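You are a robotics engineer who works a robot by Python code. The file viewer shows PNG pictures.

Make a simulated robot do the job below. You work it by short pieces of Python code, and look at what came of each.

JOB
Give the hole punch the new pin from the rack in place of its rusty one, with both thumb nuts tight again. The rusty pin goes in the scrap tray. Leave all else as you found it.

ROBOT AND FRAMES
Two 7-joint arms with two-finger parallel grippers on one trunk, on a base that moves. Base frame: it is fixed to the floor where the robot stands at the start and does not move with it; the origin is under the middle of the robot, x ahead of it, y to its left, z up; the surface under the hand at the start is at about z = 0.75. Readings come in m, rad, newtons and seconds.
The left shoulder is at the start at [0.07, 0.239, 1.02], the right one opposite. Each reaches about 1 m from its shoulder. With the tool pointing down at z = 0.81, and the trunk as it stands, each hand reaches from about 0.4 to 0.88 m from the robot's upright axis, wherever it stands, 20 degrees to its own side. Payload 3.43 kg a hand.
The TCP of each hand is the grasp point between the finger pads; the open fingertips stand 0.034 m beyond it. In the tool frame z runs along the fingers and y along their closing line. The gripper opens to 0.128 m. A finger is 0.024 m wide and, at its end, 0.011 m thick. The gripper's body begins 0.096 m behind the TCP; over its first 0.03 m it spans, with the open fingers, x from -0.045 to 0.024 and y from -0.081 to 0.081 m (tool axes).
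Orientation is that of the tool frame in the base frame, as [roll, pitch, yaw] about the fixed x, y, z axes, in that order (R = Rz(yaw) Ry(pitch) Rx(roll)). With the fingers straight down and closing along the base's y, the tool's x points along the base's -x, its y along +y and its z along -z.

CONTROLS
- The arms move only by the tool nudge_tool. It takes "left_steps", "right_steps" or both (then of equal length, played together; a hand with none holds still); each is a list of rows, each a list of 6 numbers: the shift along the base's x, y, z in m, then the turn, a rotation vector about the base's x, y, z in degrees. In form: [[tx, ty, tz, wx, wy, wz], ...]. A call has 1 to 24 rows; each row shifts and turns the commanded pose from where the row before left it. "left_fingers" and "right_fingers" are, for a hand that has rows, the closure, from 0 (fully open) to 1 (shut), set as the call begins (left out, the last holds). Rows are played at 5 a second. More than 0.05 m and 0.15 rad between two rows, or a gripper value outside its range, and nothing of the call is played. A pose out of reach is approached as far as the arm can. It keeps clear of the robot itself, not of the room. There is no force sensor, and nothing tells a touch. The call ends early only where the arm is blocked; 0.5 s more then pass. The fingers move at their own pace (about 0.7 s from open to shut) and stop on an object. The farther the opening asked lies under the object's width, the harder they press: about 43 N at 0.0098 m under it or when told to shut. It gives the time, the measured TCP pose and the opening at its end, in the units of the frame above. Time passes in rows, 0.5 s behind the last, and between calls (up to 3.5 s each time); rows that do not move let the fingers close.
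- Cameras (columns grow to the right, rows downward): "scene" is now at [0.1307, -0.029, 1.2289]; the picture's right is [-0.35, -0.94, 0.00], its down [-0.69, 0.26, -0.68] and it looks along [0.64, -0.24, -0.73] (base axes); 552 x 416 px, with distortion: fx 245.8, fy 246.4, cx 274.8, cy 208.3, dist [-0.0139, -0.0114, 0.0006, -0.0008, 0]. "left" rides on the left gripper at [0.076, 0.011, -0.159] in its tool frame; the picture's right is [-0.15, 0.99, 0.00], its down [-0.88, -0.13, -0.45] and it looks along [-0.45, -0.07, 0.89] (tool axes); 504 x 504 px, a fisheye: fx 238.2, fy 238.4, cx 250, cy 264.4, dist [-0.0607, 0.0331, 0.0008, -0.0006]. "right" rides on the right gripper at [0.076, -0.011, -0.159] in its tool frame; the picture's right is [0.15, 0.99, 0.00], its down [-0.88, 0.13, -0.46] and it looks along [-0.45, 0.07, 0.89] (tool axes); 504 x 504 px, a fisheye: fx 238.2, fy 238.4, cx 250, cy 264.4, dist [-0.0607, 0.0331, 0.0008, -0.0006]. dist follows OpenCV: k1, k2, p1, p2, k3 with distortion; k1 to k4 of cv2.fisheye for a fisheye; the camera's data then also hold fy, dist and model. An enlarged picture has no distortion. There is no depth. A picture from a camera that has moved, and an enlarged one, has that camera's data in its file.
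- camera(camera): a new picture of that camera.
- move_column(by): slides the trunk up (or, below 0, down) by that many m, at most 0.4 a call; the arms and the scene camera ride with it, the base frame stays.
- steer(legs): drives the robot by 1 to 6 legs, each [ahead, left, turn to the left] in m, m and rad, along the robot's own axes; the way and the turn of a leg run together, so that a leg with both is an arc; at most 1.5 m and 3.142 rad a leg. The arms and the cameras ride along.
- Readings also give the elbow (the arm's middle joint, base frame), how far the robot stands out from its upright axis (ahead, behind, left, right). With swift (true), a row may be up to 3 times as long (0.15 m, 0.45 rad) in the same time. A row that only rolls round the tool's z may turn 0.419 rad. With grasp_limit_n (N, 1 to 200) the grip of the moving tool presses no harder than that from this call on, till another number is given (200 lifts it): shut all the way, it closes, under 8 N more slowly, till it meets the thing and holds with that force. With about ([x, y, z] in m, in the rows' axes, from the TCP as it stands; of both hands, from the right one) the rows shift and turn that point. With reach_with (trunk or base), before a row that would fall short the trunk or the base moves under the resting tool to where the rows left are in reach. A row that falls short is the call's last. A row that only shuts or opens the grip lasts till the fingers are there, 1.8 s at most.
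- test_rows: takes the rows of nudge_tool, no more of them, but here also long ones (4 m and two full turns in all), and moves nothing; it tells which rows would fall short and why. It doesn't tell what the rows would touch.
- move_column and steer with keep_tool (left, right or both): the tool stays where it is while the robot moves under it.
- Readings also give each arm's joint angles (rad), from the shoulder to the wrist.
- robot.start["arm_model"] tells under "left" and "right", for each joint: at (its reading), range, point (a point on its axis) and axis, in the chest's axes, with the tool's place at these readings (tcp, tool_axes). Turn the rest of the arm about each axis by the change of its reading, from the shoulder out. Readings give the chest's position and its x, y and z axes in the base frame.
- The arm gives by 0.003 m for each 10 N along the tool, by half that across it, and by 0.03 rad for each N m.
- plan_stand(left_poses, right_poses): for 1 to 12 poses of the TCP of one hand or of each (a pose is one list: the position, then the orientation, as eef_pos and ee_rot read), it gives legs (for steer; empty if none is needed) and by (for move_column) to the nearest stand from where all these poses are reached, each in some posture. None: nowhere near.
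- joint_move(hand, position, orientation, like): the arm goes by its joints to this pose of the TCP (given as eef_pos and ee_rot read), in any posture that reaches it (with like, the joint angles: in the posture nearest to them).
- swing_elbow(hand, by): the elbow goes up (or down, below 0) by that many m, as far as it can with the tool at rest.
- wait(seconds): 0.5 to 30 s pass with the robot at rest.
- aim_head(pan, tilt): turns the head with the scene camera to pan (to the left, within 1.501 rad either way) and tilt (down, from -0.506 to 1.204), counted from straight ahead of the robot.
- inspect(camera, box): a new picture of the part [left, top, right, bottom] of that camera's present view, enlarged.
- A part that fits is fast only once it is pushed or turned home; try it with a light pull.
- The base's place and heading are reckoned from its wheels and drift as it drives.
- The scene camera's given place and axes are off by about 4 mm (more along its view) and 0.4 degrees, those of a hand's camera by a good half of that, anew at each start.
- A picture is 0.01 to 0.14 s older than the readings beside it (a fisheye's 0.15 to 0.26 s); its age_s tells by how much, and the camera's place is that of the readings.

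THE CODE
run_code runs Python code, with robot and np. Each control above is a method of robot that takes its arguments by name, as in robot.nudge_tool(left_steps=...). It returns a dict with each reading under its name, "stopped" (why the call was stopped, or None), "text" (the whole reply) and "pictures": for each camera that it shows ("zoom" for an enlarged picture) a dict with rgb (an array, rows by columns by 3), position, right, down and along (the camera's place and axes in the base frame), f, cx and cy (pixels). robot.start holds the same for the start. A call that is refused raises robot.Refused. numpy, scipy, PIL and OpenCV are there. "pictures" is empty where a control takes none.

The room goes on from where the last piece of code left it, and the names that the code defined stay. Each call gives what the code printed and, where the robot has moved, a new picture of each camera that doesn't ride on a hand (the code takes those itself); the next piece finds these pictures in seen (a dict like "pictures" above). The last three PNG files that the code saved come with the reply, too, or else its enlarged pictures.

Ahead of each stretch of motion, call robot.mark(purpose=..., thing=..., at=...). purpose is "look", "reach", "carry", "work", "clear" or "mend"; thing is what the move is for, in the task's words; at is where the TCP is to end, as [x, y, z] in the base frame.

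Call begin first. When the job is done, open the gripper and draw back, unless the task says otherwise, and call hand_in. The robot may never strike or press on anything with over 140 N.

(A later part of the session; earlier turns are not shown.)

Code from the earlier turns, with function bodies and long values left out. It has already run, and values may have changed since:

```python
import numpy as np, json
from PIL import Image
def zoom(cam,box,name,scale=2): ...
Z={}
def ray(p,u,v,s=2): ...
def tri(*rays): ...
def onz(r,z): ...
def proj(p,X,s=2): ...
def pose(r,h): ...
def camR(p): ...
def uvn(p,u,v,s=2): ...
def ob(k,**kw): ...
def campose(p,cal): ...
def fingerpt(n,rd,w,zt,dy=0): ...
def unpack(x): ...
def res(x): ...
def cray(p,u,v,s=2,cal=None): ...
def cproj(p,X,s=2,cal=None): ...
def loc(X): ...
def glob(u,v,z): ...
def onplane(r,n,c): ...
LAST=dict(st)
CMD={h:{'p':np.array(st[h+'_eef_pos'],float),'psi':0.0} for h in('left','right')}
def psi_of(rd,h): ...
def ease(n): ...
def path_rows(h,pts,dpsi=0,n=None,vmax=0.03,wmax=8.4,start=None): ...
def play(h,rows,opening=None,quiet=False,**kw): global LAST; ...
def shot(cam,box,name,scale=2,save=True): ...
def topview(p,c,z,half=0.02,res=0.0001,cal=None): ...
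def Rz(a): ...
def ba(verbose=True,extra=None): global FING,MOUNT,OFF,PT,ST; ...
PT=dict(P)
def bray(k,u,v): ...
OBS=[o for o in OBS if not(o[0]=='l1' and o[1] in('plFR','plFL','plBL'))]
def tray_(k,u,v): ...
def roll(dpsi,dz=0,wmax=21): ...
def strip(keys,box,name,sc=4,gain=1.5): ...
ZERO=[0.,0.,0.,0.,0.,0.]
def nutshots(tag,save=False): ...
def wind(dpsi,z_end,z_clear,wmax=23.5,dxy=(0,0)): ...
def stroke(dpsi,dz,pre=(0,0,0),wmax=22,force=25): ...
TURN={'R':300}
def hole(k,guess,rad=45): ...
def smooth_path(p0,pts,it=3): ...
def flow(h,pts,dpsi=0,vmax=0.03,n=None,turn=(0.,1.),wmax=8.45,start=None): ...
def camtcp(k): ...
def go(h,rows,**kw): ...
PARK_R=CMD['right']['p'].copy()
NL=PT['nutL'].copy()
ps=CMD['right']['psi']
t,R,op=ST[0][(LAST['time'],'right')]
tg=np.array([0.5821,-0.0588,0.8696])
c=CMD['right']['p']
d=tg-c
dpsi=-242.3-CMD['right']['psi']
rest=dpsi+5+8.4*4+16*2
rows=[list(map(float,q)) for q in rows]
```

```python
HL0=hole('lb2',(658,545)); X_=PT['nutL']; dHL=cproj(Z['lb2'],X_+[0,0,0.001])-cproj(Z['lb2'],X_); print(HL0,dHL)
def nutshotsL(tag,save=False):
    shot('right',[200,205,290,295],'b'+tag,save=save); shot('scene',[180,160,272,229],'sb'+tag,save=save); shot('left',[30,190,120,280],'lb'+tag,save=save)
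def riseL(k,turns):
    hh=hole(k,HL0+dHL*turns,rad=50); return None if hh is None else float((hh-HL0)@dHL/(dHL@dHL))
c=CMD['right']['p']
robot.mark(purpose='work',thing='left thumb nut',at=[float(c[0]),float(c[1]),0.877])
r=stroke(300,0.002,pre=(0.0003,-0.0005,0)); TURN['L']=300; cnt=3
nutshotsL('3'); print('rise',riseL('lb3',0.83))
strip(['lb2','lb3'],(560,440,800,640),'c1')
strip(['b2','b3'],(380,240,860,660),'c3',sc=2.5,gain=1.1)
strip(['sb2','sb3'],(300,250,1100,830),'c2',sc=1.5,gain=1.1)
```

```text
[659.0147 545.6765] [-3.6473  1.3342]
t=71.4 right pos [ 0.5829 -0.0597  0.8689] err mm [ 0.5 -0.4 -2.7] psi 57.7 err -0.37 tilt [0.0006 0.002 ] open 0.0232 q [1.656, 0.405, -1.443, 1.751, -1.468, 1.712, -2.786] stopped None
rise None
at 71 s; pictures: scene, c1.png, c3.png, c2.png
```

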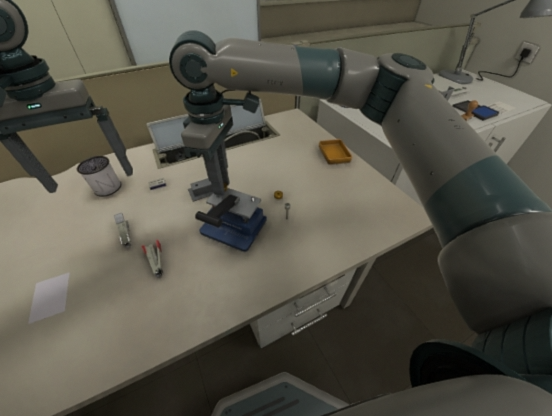

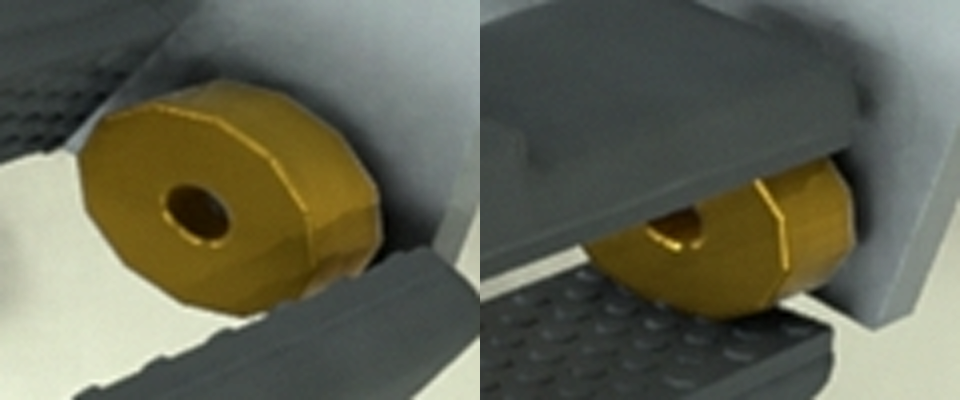

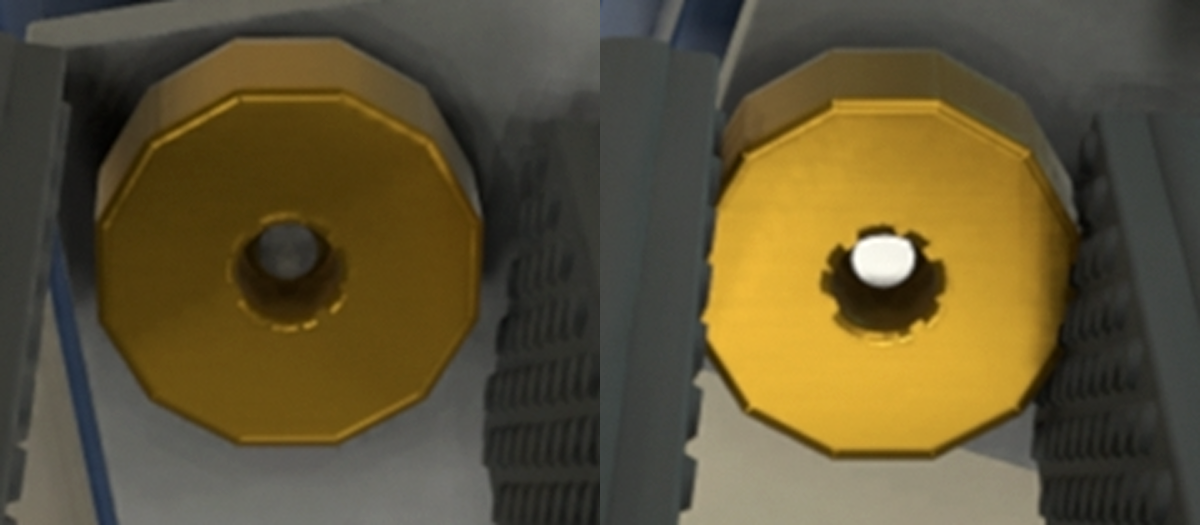

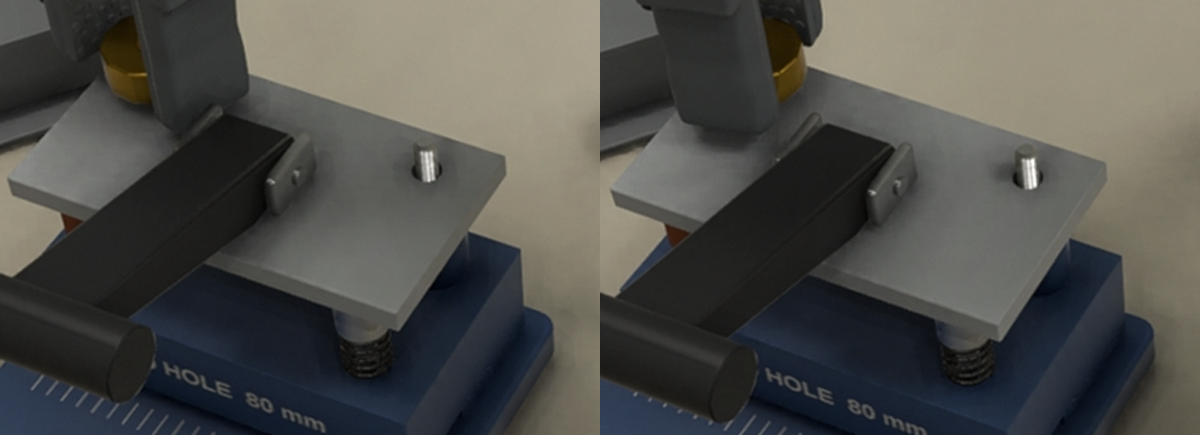

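```python
for i in range(3):
    hgt=TURN['L']/360*0.001
    r=play('right',wind(-315,0.8700+hgt,0.8780),opening=0.031,quiet=True)
    if r['stopped']: break
    r=stroke(315,0.0035); TURN['L']+=315; cnt+=1
    nutshotsL(str(cnt)); ez=(r['right_eef_pos'][2]+camtcp('b%d'%cnt)[2])/2-CMD['right']['p'][2]
    print('turns',round(TURN['L']/360,2),'z err',round(ez*1000,1))
    if r['stopped'] or ez>-0.0015: break
strip(['lb3','lb%d'%cnt],(560,440,800,640),'c1')
strip(['b3','b%d'%cnt],(380,240,860,660),'c3',sc=2.5,gain=1.1)
strip(['sb2','sb%d'%cnt],(150,250,1100,830),'c2',sc=1.5,gain=1.1)
```

```text
t=80.6 right pos [ 0.5817 -0.0595  0.8711] err mm [-0.7 -0.2 -3.2] psi 57.7 err -0.26 tilt [ 0.0022 -0.0014] open 0.0233 q [1.677, 0.403, -1.459, 1.749, -1.452, 1.703, -2.786] stopped None
turns 1.71 z err -3.1
t=89.8 right pos [ 0.5817 -0.059   0.8712] err mm [-0.7  0.3 -4. ] psi 57.7 err -0.48 tilt [0.001  0.0005] open 0.0234 q [1.677, 0.405, -1.456, 1.749, -1.454, 1.705, -2.782] stopped None
turns 2.58 z err -4.0
t=99.8 right pos [ 0.5823 -0.0606  0.8719] err mm [-0.1 -1.3 -4.2] psi 57.7 err -0.26 tilt [-0.0037 -0.0047] open 0.0233 q [1.67, 0.403, -1.454, 1.745, -1.454, 1.71, -2.789] stopped None
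turns 3.46 z err -4.4
at 100 s; pictures: scene, c1.png, c3.png, c2.png
```

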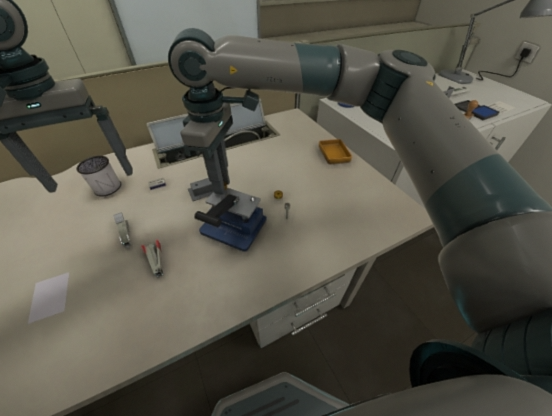

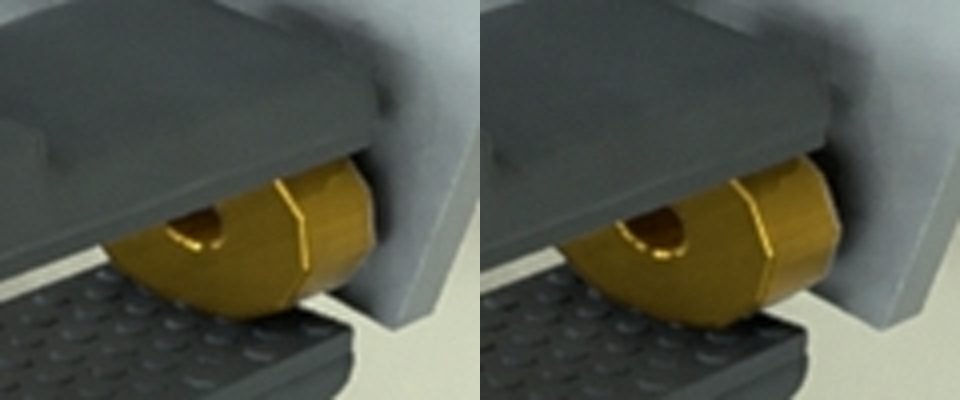

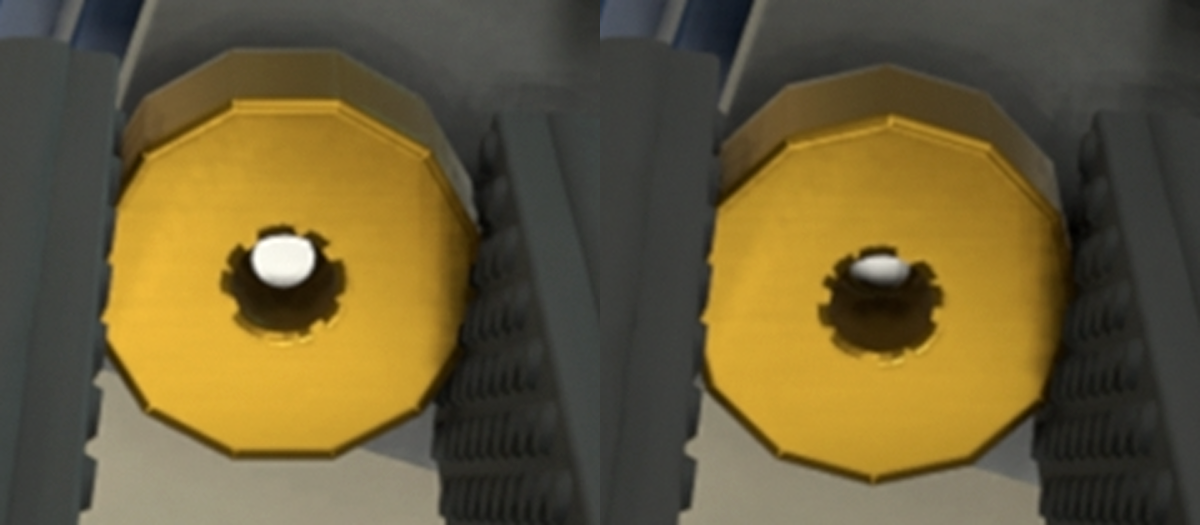

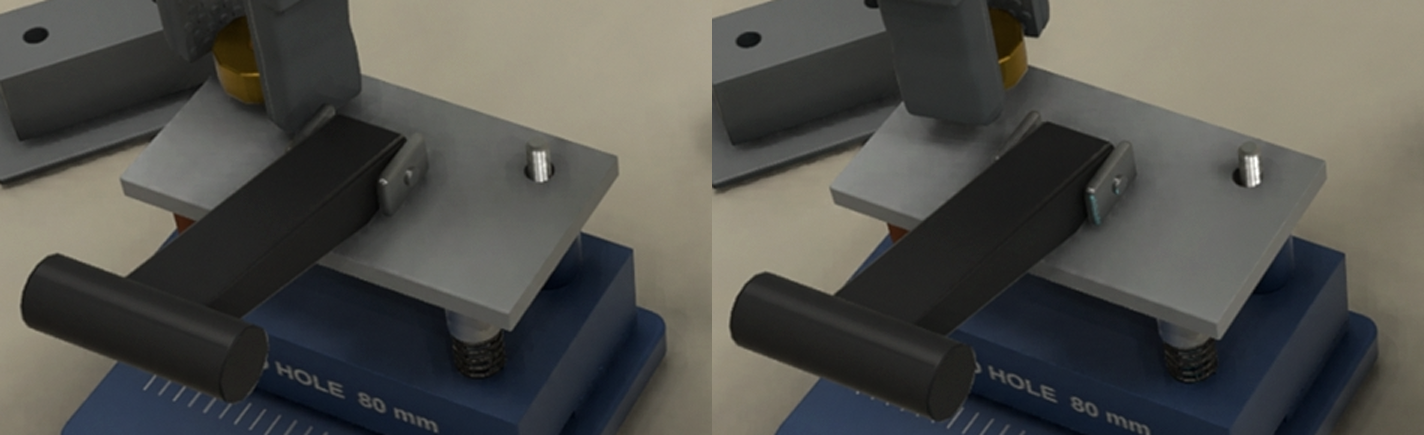

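```python
hgt=TURN['L']/360*0.001
r=play('right',wind(-315,0.8698+hgt,0.8780),opening=0.031,quiet=True)
r=stroke(270,0.0045); TURN['L']+=270; cnt+=1
nutshotsL(str(cnt)); ez=(r['right_eef_pos'][2]+camtcp('b%d'%cnt)[2])/2-CMD['right']['p'][2]
print('turns',round(TURN['L']/360,2),'z err',round(ez*1000,1))
strip(['lb6','lb%d'%cnt],(560,440,800,640),'c1')
strip(['b6','b%d'%cnt],(380,240,860,660),'c3',sc=2.5,gain=1.1)
strip(['sb6','sb%d'%cnt],(150,250,1100,830),'c2',sc=1.5,gain=1.1)
```

```text
t=108.8 right pos [ 0.5817 -0.0622  0.8743] err mm [-0.7 -2.9 -3.5] psi 12.7 err -0.06 tilt [-0.006 -0.005] open 0.0234 q [1.705, 0.408, -1.494, 1.742, -1.426, 1.681, -2.014] stopped None
turns 4.21 z err -2.6
at 109 s; pictures: scene, c1.png, c3.png, c2.png
```

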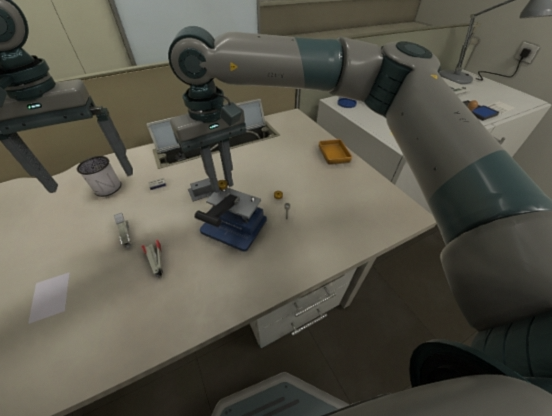

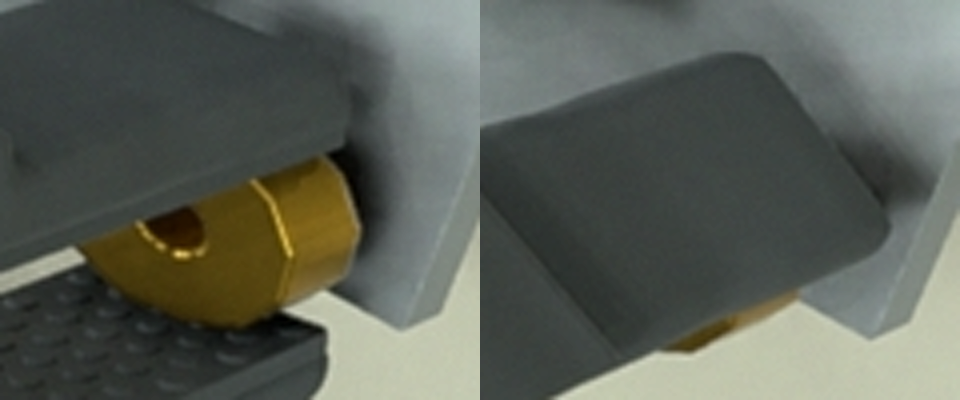

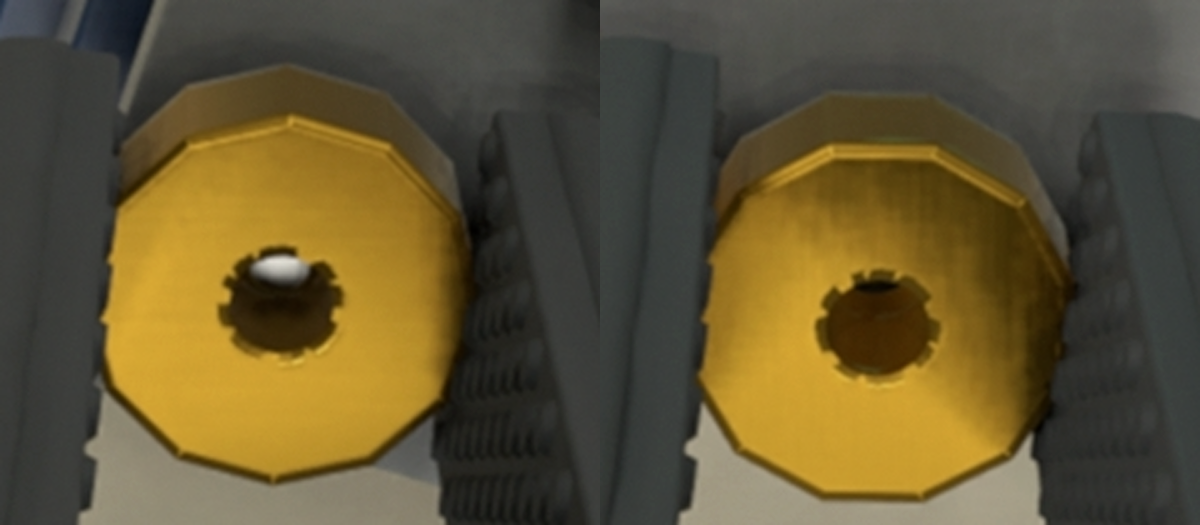

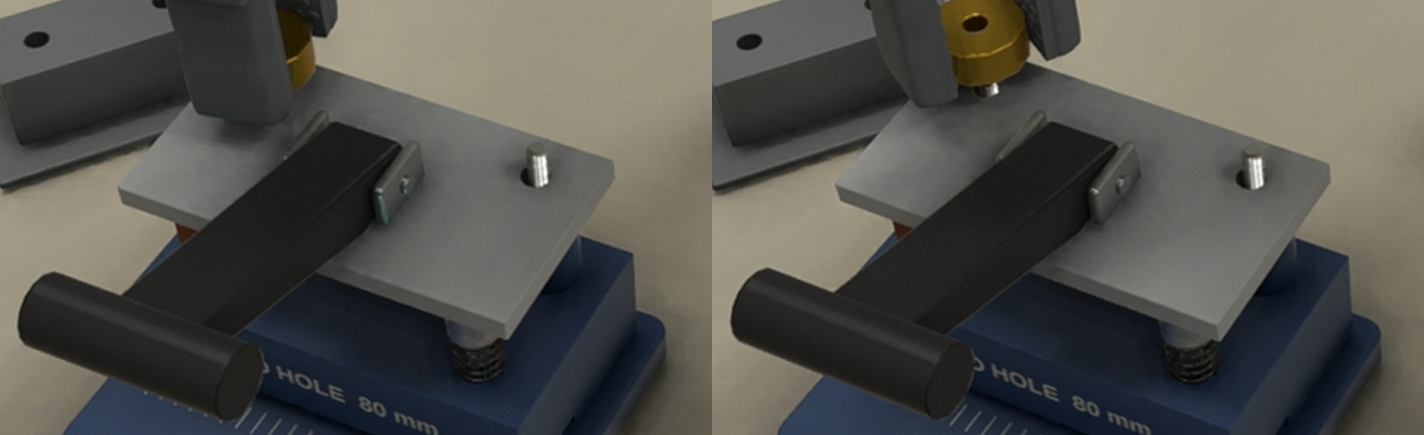

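```python
for k in('sb7','b7'):
    im=Image.fromarray(Z[k]['rgb']); im.resize((im.width*2,im.height*2),Image.LANCZOS).save(k+'.png')
p=shot('scene',[200,165,250,203],'sb7z')
print(camtcp('b7'),CMD['right']['p'])
print(cproj(Z['sb7'],PT['nutL']),cproj(Z['sb7'],PT['nutL']+[0,0,0.001]),cproj(Z['sb7'],PT['studR']))
```

```text
[ 0.5803 -0.061   0.876 ] [ 0.5824 -0.0593  0.8778]
[504.073  319.0711] [503.257  315.2102] [872.0932 455.6252]
at 109 s; pictures: sb7.png, b7.png, sb7z.png
```

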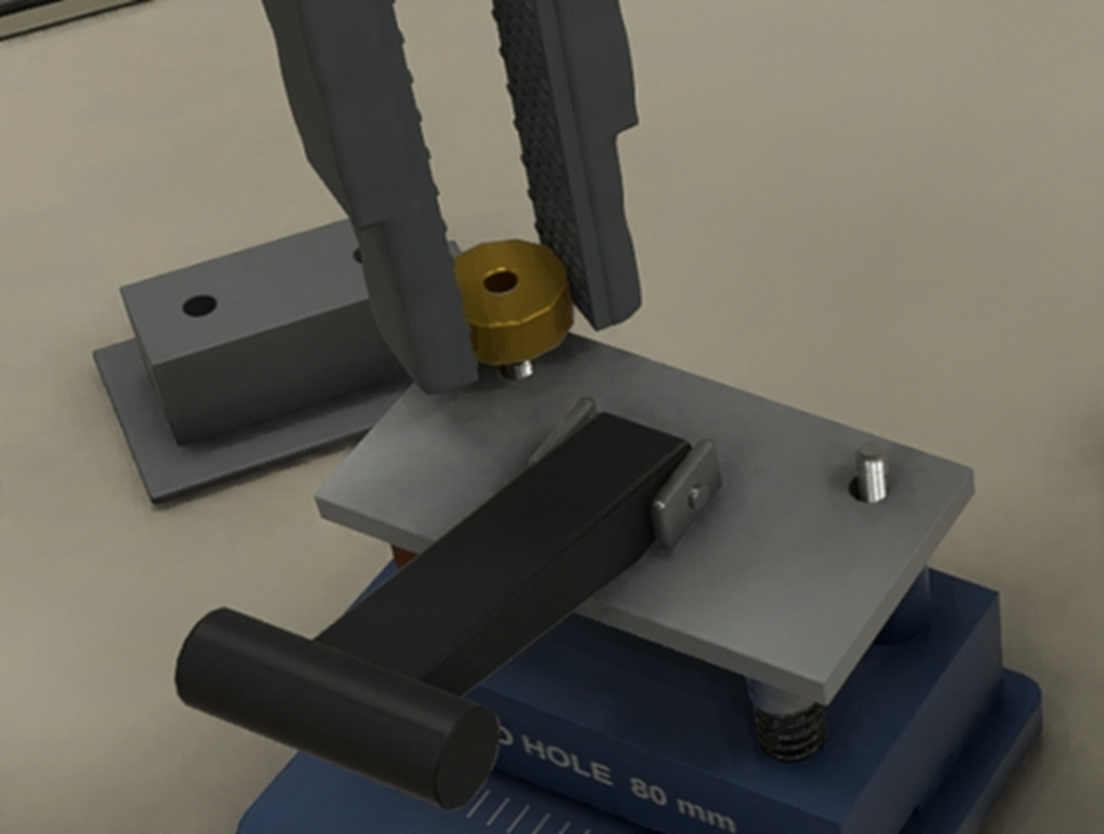

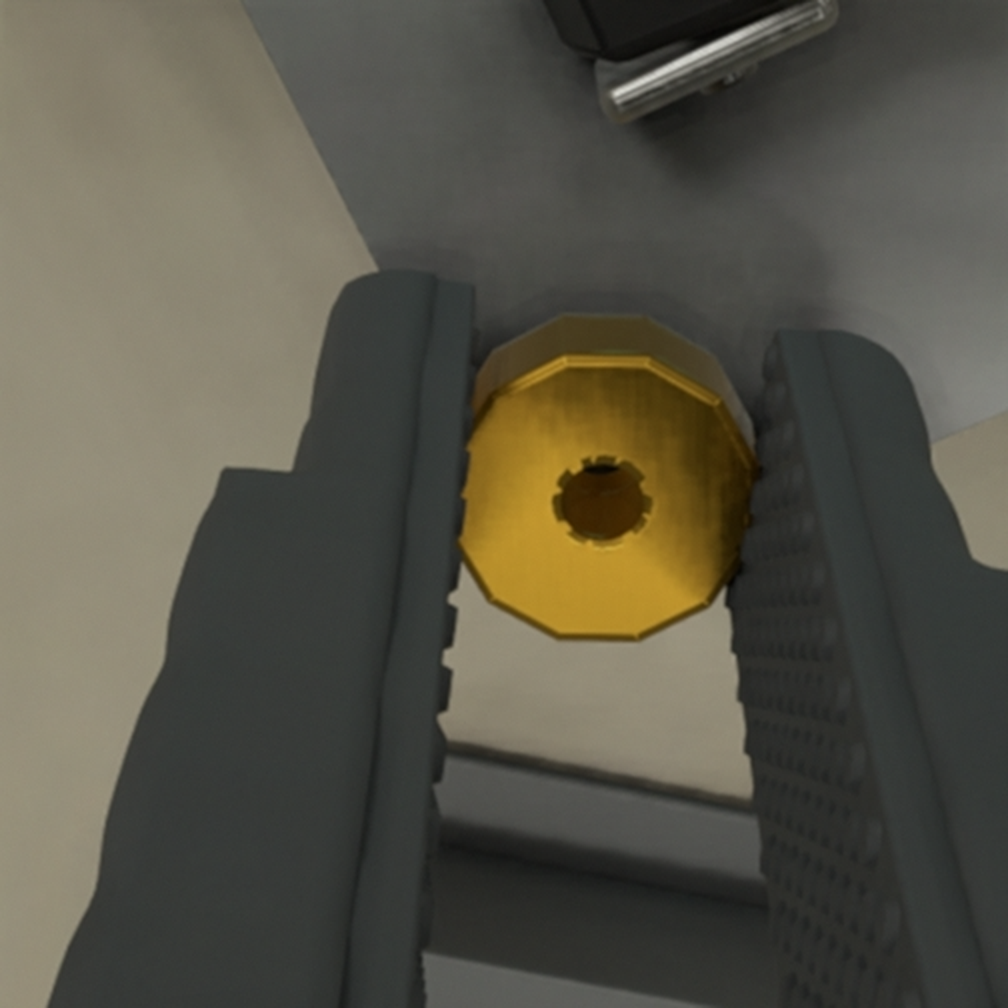

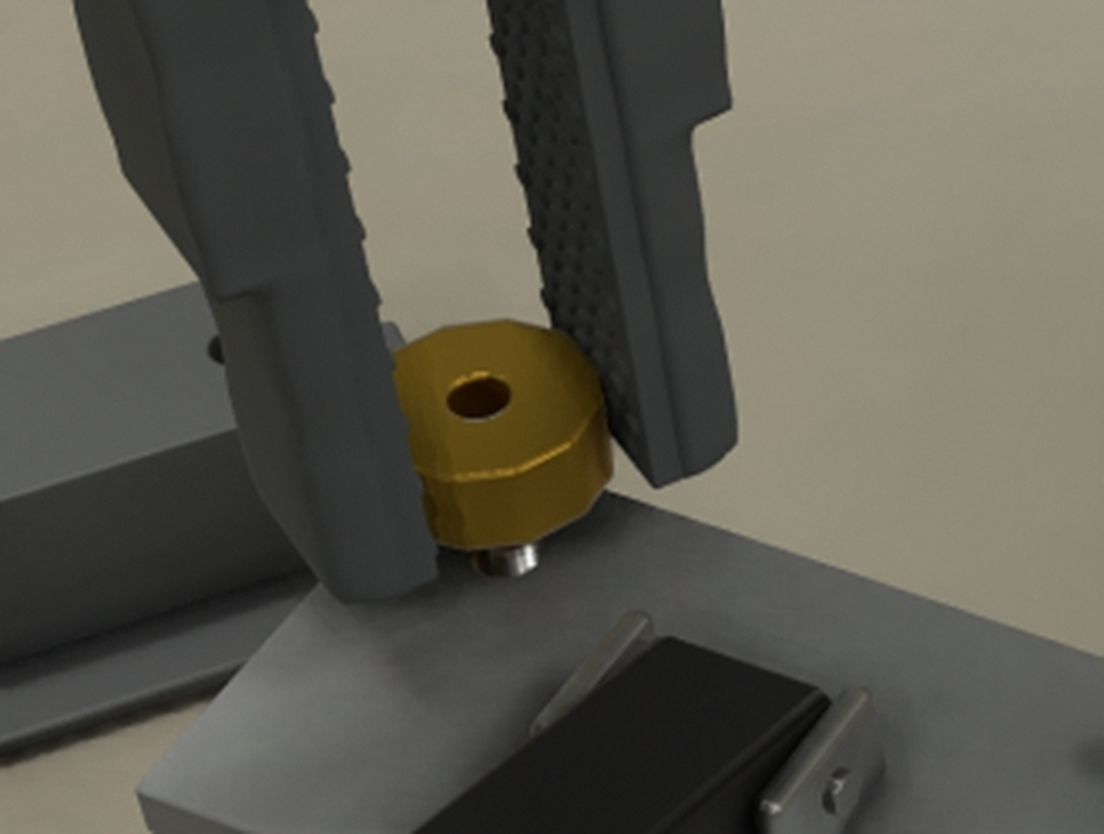

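```python
for z in(0.023,0.024,0.025,0.026): print(z,onz(tray_('b7',602,502),z))
print('R in hand',[onz(tray_('a14',606,458),z) for z in(0.026,0.028)])
c=CMD['right']['p'].copy()
PARK_L=np.array([0.638,-0.162,0.7885])
rows=flow('right',[c+[-0.0005,-0.0005,0.035],[0.622,-0.125,0.905],[PARK_L[0],PARK_L[1],0.86],PARK_L+[0,0,0.010]],vmax=0.028)
print(len(rows),np.round(c+np.cumsum(np.array(rows)[:,:3],0),4))
robot.mark(purpose='carry',thing='left thumb nut',at=PARK_L.tolist())
r=go('right',rows)
shot('right',[200,205,290,295],'b8'); shot('scene',[195,150,305,233],'sb8'); shot('left',[30,190,120,280],'lb8'); print(camtcp('b8'))
```

```text
0.023 [-0.0011 -0.0002  0.023 ]
0.024 [-0.0015 -0.0001  0.024 ]
0.025 [-0.0019 -0.0001  0.025 ]
0.026 [-0.0023  0.      0.026 ]
R in hand [array([ 0.0015, -0.0003,  0.026 ]), array([ 0.0007, -0.0001,  0.028 ])]
13 [[ 0.5824 -0.0593  0.8809]
 [ 0.5822 -0.0595  0.8902]
 [ 0.5842 -0.0632  0.9041]
 [ 0.5937 -0.0789  0.9095]
 [ 0.6057 -0.0986  0.908 ]
 [ 0.618  -0.1198  0.9012]
 [ 0.6281 -0.1393  0.8872]
 [ 0.6343 -0.1535  0.8672]
 [ 0.6373 -0.1604  0.8454]
 [ 0.638  -0.1619  0.8258]
 [ 0.638  -0.162   0.811 ]
 [ 0.638  -0.162   0.8017]
 [ 0.638  -0.162   0.7985]]
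t=112.5 right pos [ 0.6393 -0.1623  0.7958] err mm [ 1.3 -0.3 -2.7] psi 12.7 err -0.29 tilt [-0.0018 -0.001 ] open 0.0234 q [1.588, 0.572, -1.546, 1.658, -1.557, 1.604, -2.271] stopped None
[ 0.6368 -0.163   0.7962]
at 113 s; pictures: scene, b8.png, sb8.png, lb8.png
```

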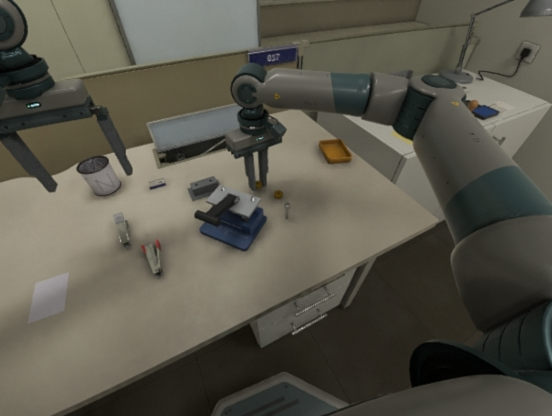

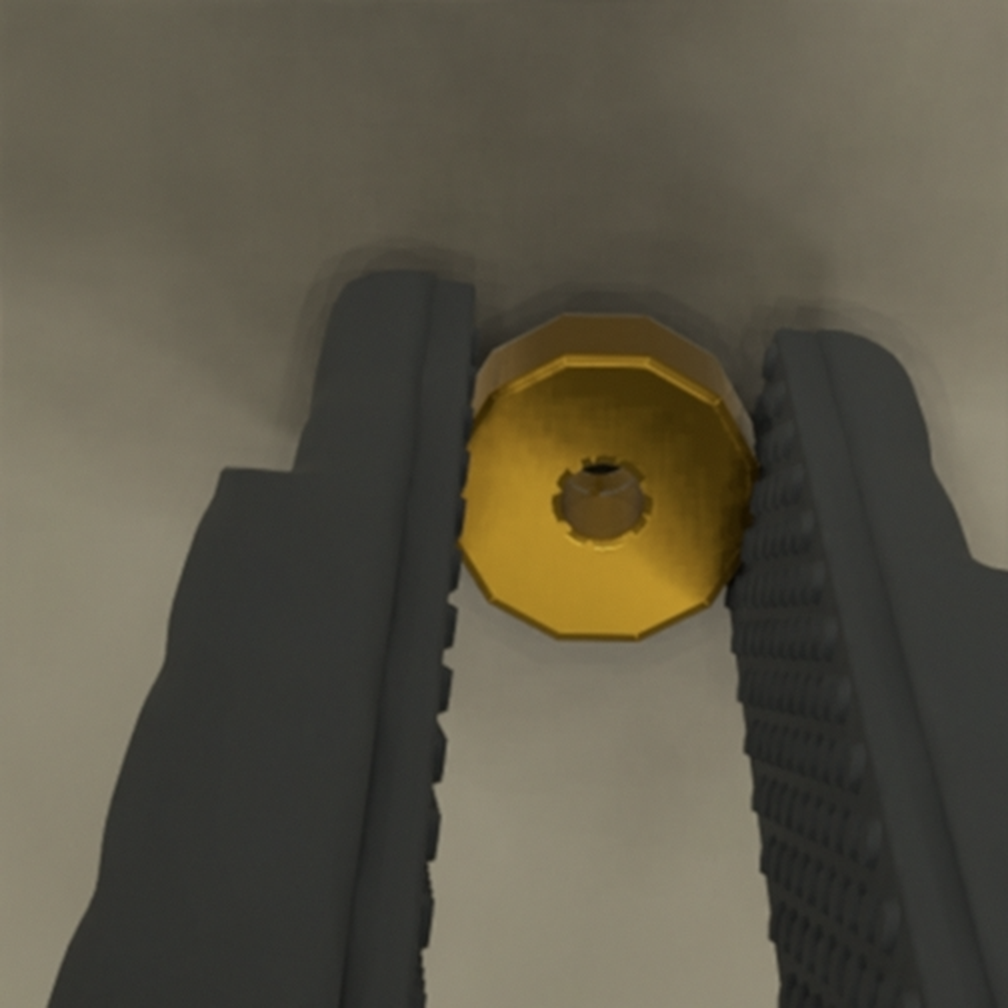

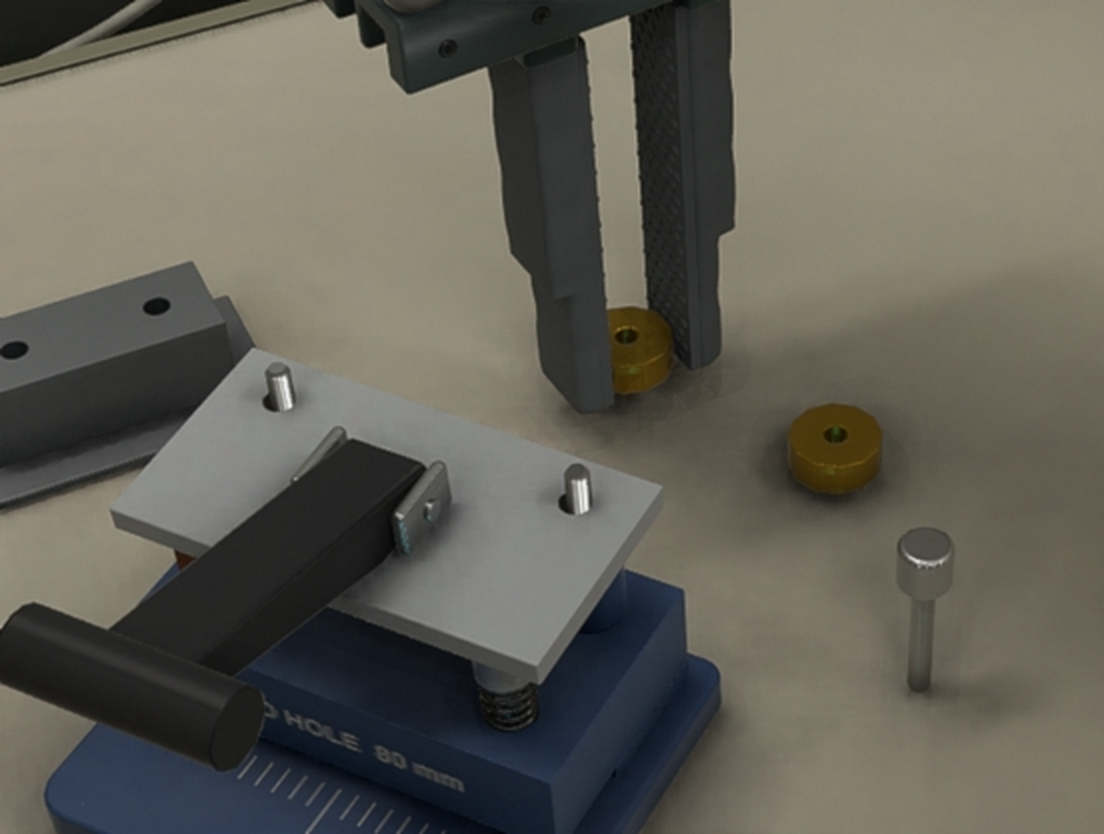

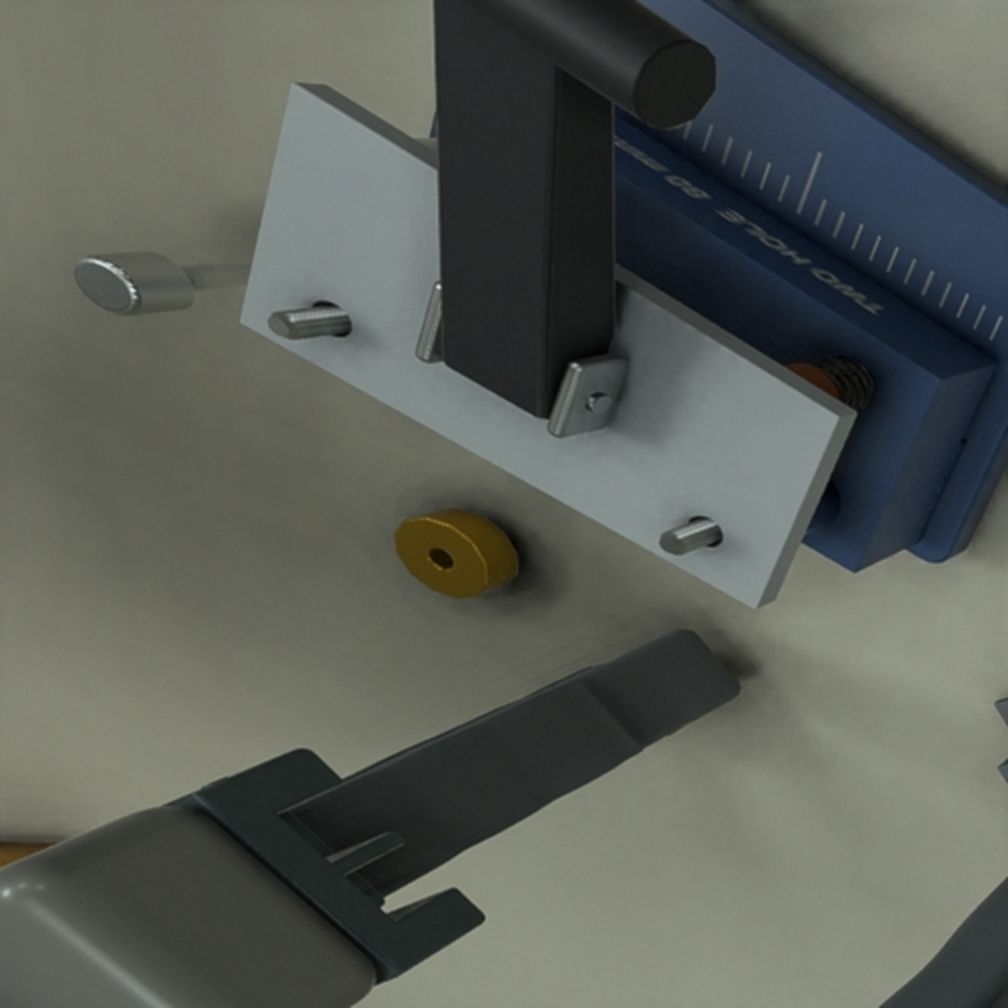

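```python
for k in('b8','sb8','lb8'):
    Z[k]['cmd']=dict(Z[k]['cmd']); Z[k]['cmd']['right']=(Z[k]['cmd']['right'][0]+[0,0,-0.002],Z[k]['cmd']['right'][1])
ob('b8',held=(602,502),Fr_pm=(474,286),Fr_pp=(778,330))
ob('sb8',held=(627,336),parkR=(834,434),pinT=(926,545),pinB=(918,684,3),blFR=(550,787),studR=(577,470),studL=(277,369),qFR=(538,670),qFL=(112,512),qBR=(663,486),qBL=(253,348),Fr_pm=(694,368,3),Fr_pp=(613,405,4))
ob('lb8',parkR=(440,559),pinT=(105,283),studR=(281,323),studL=(673,541),mid0=(820,153),qFR=(296,83),qBR=(240,321),qFL=(842,414),qBL=(757,608),blFL=(940,379))
ob('sb2',studR=(867,445),plFR=(829,670),plFL=(310,487),plBR=(974,458)); ob('b2',nutL=(612,455),plBL=(402,279,4),plFL=(523,865),Fr_pm=(433,279),Fr_pp=(828,336,4))
ob('lb2',nutL=(658,545),studR=(283,323,3),plFR=(284,84),plBR=(244,324),plFL=(836,410),mid0=(818,148),pinT=(104,283),blFL=(942,373))
import time; t0=time.time(); ba(verbose=False); print(time.time()-t0)
for n in PT: print(n,PT[n])
t,R,op=ST[0][(LAST['time'],'right')]; print('tool',t,t-CMD['right']['p'],R[:2,2],'held rel tool',R.T@(PT['held']-t))
print(MOUNT['right'][0],MOUNT['left'][0],FING)
```

```text
13.258980512619019
blFL [0.5335 0.2279 1.1494]
blFR [ 0.4762 -0.0927  0.7929]
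blFRb [ 0.4765 -0.092   0.7677]
held [ 0.6403 -0.162   0.7697]
mid0 [ 0.5022 -0.0367  0.7634]
nutL [ 0.5815 -0.0595  0.8427]
nutR [ 0.5246 -0.1159  0.8428]
parkR [ 0.589  -0.2051  0.7635]
pinB [ 0.508  -0.197   0.7502]
pinT [ 0.5083 -0.1971  0.8009]
plBL [ 0.6016 -0.0579  0.828 ]
plBR [ 0.5227 -0.1368  0.828 ]
plFL [ 0.5603 -0.0161  0.8279]
plFR [ 0.4812 -0.0949  0.828 ]
qBL [ 0.6025 -0.058   0.8293]
qBR [ 0.5223 -0.1363  0.8292]
qFL [ 0.5615 -0.0162  0.8264]
qFR [ 0.4815 -0.0944  0.8263]
studL [ 0.5822 -0.0608  0.8382]
studR [ 0.5245 -0.1166  0.8382]
tickR [ 0.4719 -0.0813  0.7634]
tool [ 0.638  -0.1625  0.7959] [-0.     -0.0005 -0.0026] [-0.0017 -0.001 ] held rel tool [-0.0024  0.      0.0262]
[ 0.0789 -0.015  -0.1649] [ 0.0745  0.0128 -0.158 ] [0.0231 0.0341 0.0009]
at 113 s; pictures: none, as the robot has not moved
```

```python
OBS=[o for o in OBS if o[1] not in('blFL','held')]; PT.pop('blFL'); PT.pop('held')
O=(PT['studL']+PT['studR'])/2; O[2]=0.7502
U=PT['qFL']-PT['qFR']+PT['qBL']-PT['qBR']; U[2]=0; U/=np.linalg.norm(U); V=np.cross([0,0,1],U); ANG=np.degrees(np.arctan2(U[1],U[0]))
print(O,ANG,[(n,loc(PT[n]).round(1)) for n in('qFL','qFR','qBL','qBR','studL','studR')])
def resync(h,dp): CMD[h]['p']=CMD[h]['p']+np.array(dp,float)
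resync('right',[0,-0.0004,-0.0024])
def play2(lrows,rrows,lopen=None,ropen=None,**kw):
    global LAST
    n=max(len(lrows),len(rrows)); lrows=lrows+[ZERO]*(n-len(lrows)); rrows=rrows+[ZERO]*(n-len(rrows))
    tx=robot.test_rows(left_steps=lrows,right_steps=rrows)['text']
    if 'every row' not in tx: raise RuntimeError(tx)
    a={}
    if lopen is not None: a['left_fingers']=float(np.clip(1-lopen/0.128,0,1))
    if ropen is not None: a['right_fingers']=float(np.clip(1-ropen/0.128,0,1))
    r=robot.nudge_tool(left_steps=lrows,right_steps=rrows,**a,**kw); LAST=r
    for h,rows in(('left',lrows),('right',rrows)):
        A=np.array(rows); CMD[h]['p']=CMD[h]['p']+A[:,:3].sum(0); CMD[h]['psi']+=A[:,5].sum()
        t,R=pose(r,h); e=(psi_of(r,h)-CMD[h]['psi']+180)%360-180
        print(f"t={r['time']} {h} pos",t,'err mm',np.round((t-CMD[h]['p'])*1000,1),f"psi {CMD[h]['psi']:.1f} err {e:.2f}",'tilt',np.round(R[:2,2],4),'open',r[h+'_opening'],'q',r[h+'_joint angles'],'stopped',r['stopped'])
    return r
GL=glob(0,52,0); GL[2]=0.912
lrows=[ZERO]+flow('left',[[0.56,0.04,0.935],GL],dpsi=ANG-90,n=14)
print(robot.test_rows(left_steps=lrows+[[0,0,-0.045,0,0,0],[0,0,0.04,0,0,0],[0.02,0.26,0,0,0,0]])['text'])
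print(np.abs(np.array(lrows)).max(0))
```

```text
[ 0.5534 -0.0887  0.7502] 44.30778988945418 [('qFL', array([56.5, 46.2, 76.2])), ('qFR', array([-55.4,  46.1,  76.1])), ('qBL', array([ 56.6, -12.4,  79.1])), ('qBR', array([-55.5, -12.3,  79. ])), ('studL', array([40.1, -0.2, 88. ])), ('studR', array([-40.1,   0.2,  88. ]))]
every row is in reach
[0.0104 0.0264 0.0049 0.     0.     3.488 ]
at 113 s; pictures: scene
```

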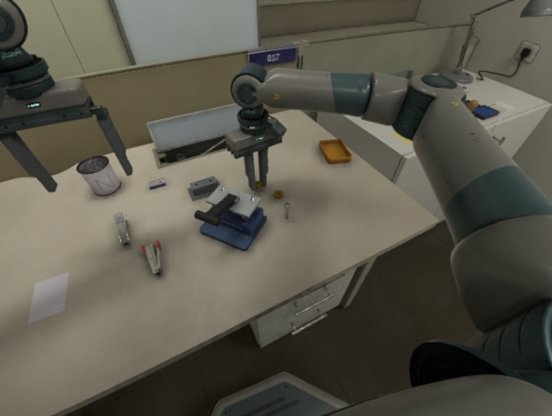

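```python
r=go('right',[[0,0,-0.0045,0,0,0],[0,0,-0.0025,0,0,0]])
PARK_L=CMD['right']['p'].copy(); PARK_L_PSI=CMD['right']['psi']
shot('right',[200,205,290,295],'b9',save=False)
rrows=[ZERO]+flow('right',[PARK_L+[0,0,0.07],[0.64,-0.225,0.885]],dpsi=ANG-90-CMD['right']['psi'],n=12,turn=(0.25,1))
robot.mark(purpose='reach',thing='lever plate of the hole punch',at=[float(GL[0]),float(GL[1]),0.867])
r=play2(lrows,rrows,lopen=0.040,ropen=0.034)
shot('left',[150,160,350,360],'lc1'); shot('scene',[185,165,295,248],'sc1'); shot('right',[170,20,350,200],'rc1'); print(camtcp('lc1'),camtcp('rc1'))
```

```text
t=113.5 right pos [ 0.6388 -0.162   0.7894] err mm [0.8 0.4 0.3] psi 12.7 err -0.29 tilt [ 0.0001 -0.0006] open 0.0234 q [1.58, 0.574, -1.55, 1.66, -1.566, 1.595, -2.271] stopped None
t=118.2 left pos [ 0.5157 -0.0506  0.9124] err mm [-1.4  0.9  0.4] psi -45.7 err -0.01 tilt [-0.0003  0.0011] open 0.0395 q [1.77, 0.182, -1.445, 1.751, 1.792, -1.691, 0.798] stopped None
t=118.2 right pos [ 0.6409 -0.2241  0.8849] err mm [ 0.9  0.9 -0.1] psi -45.7 err -0.06 tilt [-0.0053  0.0018] open 0.0342 q [1.73, 0.668, -1.52, 1.625, -1.435, 1.714, -1.374] stopped None
[ 0.5163 -0.0482  0.9138] [ 0.6393 -0.226   0.8846]
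at 118 s; pictures: scene, lc1.png, sc1.png, rc1.png
```

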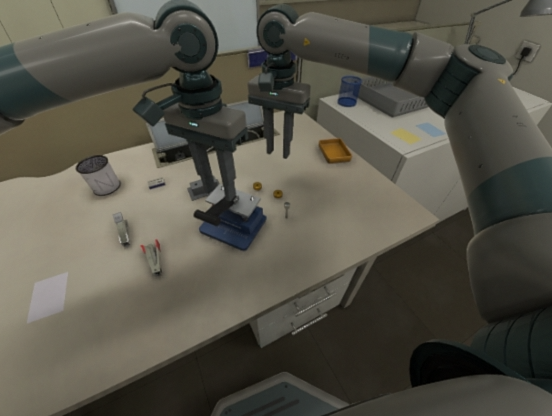

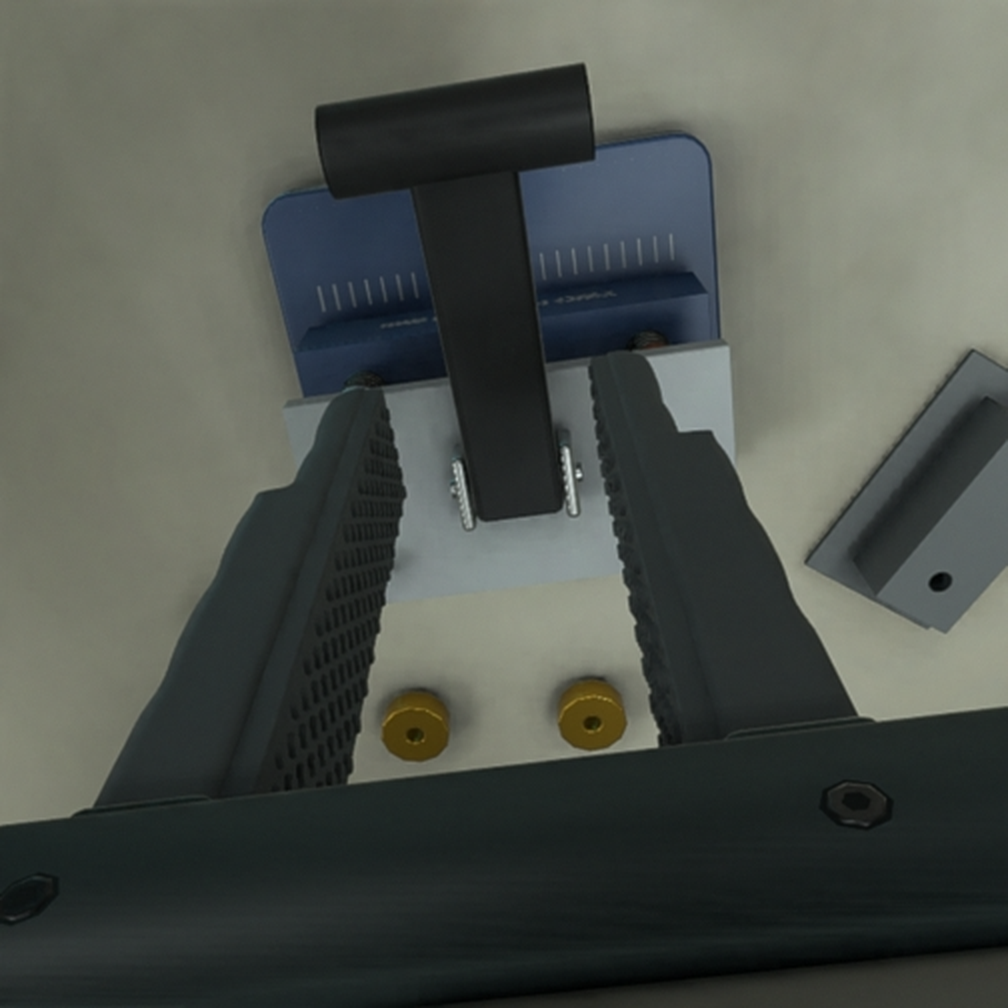

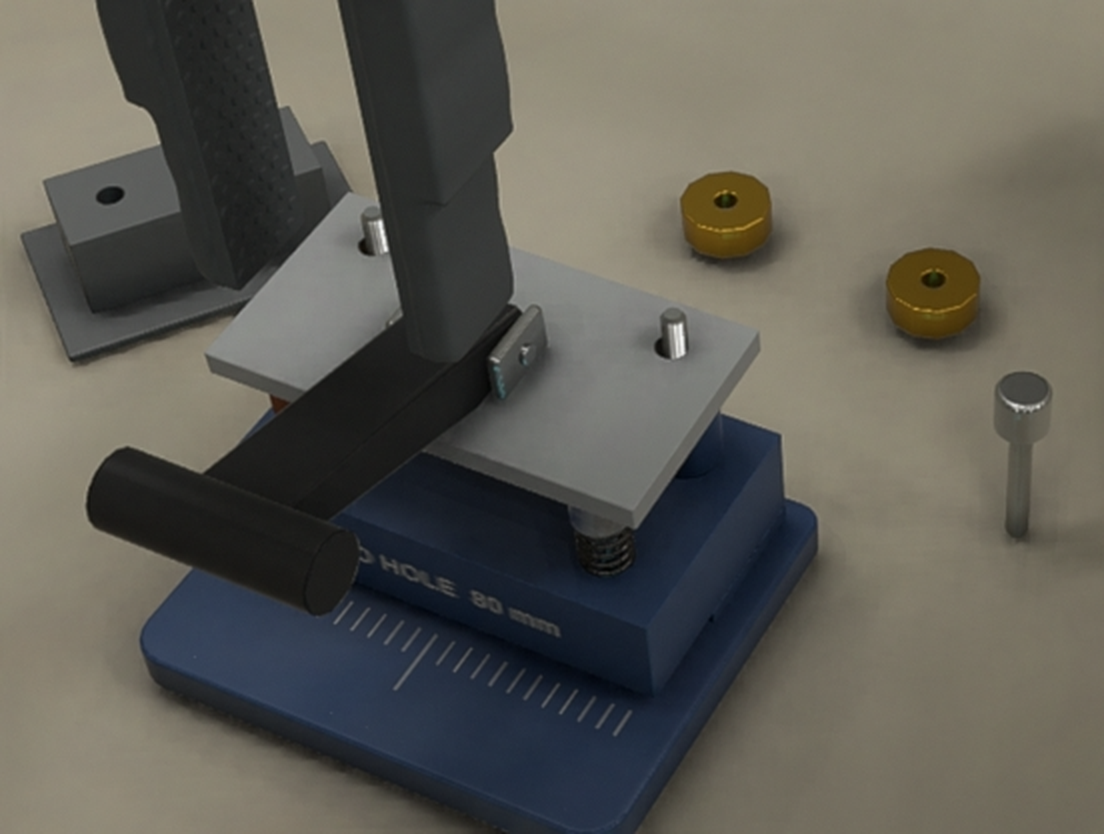

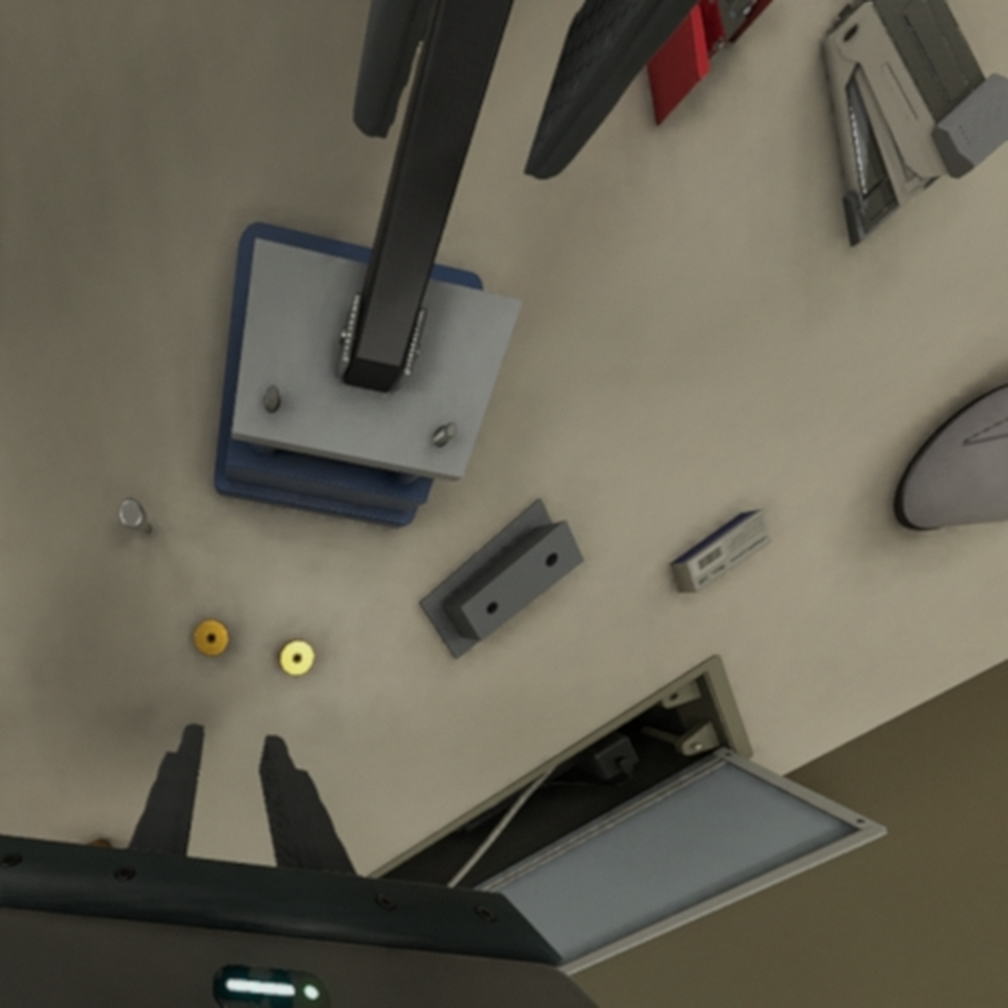

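```python
tl=(np.array(LAST['left_eef_pos'])+camtcp('lc1'))/2; print(loc(tl))
def ztop(v): return 0.7502+(91+0.34*(v-13)-0.049*v+0.5)/1000
out=[]
for uv in((414,187),(514,172),(480,517),(561,510)):
    z=0.07
    for i in range(8):
        X=onz(tray_('lc1',*uv),z); v=loc(tl)[1]+X[0]*1000; z=tl[2]-ztop(v)
    out.append(X); print(uv,X,v)
for uv in((285,406),(729,346)): print('plate',onz(tray_('lc1',*uv),tl[2]-0.8264))
print('fingers',onz(tray_('lc1',382,390),0.0341),onz(tray_('lc1',591,358),0.0341))
```

```text
[  0.6867  54.254  162.8757]
(414, 187) [ 0.0464 -0.0085  0.0465] 100.61207319498374
(514, 172) [0.0462 0.0108 0.0466] 100.4487970869912
(480, 517) [-0.037  -0.0097  0.0708] 17.24768502233976
(561, 510) [-0.0383  0.0105  0.0712] 15.95560215889121
plate [-0.0065 -0.055   0.0867]
plate [-0.0076  0.0568  0.0867]
fingers [ 0.0113 -0.0207  0.0341] [0.0117 0.0207 0.0341]
at 118 s; pictures: none, as the robot has not moved
```

```python
tg=CMD['left']['p']+U*0.0008-V*0.002+[0,0,-0.0465]
robot.mark(purpose='reach',thing='lever plate of the hole punch',at=tg.tolist())
r=go('left',flow('left',[tg],n=5),opening=0.032)
shot('left',[150,160,350,360],'lc2',save=False); shot('scene',[185,165,295,248],'sc2',save=False)
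r=play('left',[ZERO],opening=0.0,grasp_limit_n=40)
shot('left',[150,160,350,360],'lc3'); shot('scene',[185,165,295,248],'sc3'); shot('right',[195,95,275,175],'rc3'); print(camtcp('lc3'))
GRIP_PLATE=CMD['left']['p'].copy()
```

```text
t=119.9 left pos [ 0.5179 -0.051   0.8661] err mm [-1.1  1.4  0.6] psi -45.7 err -0.01 tilt [-0.0032  0.001 ] open 0.0313 q [1.705, 0.185, -1.487, 1.778, 1.721, -1.649, 0.808] stopped None
t=120.4 left pos [ 0.518  -0.0512  0.8662] err mm [-1.   1.2  0.7] psi -45.7 err -0.01 tilt [-0.0053  0.0046] open 0.0212 q [1.705, 0.182, -1.487, 1.775, 1.723, -1.653, 0.806] stopped None
[ 0.5183 -0.0493  0.8675]
at 120 s; pictures: scene, lc3.png, sc3.png, rc3.png
```

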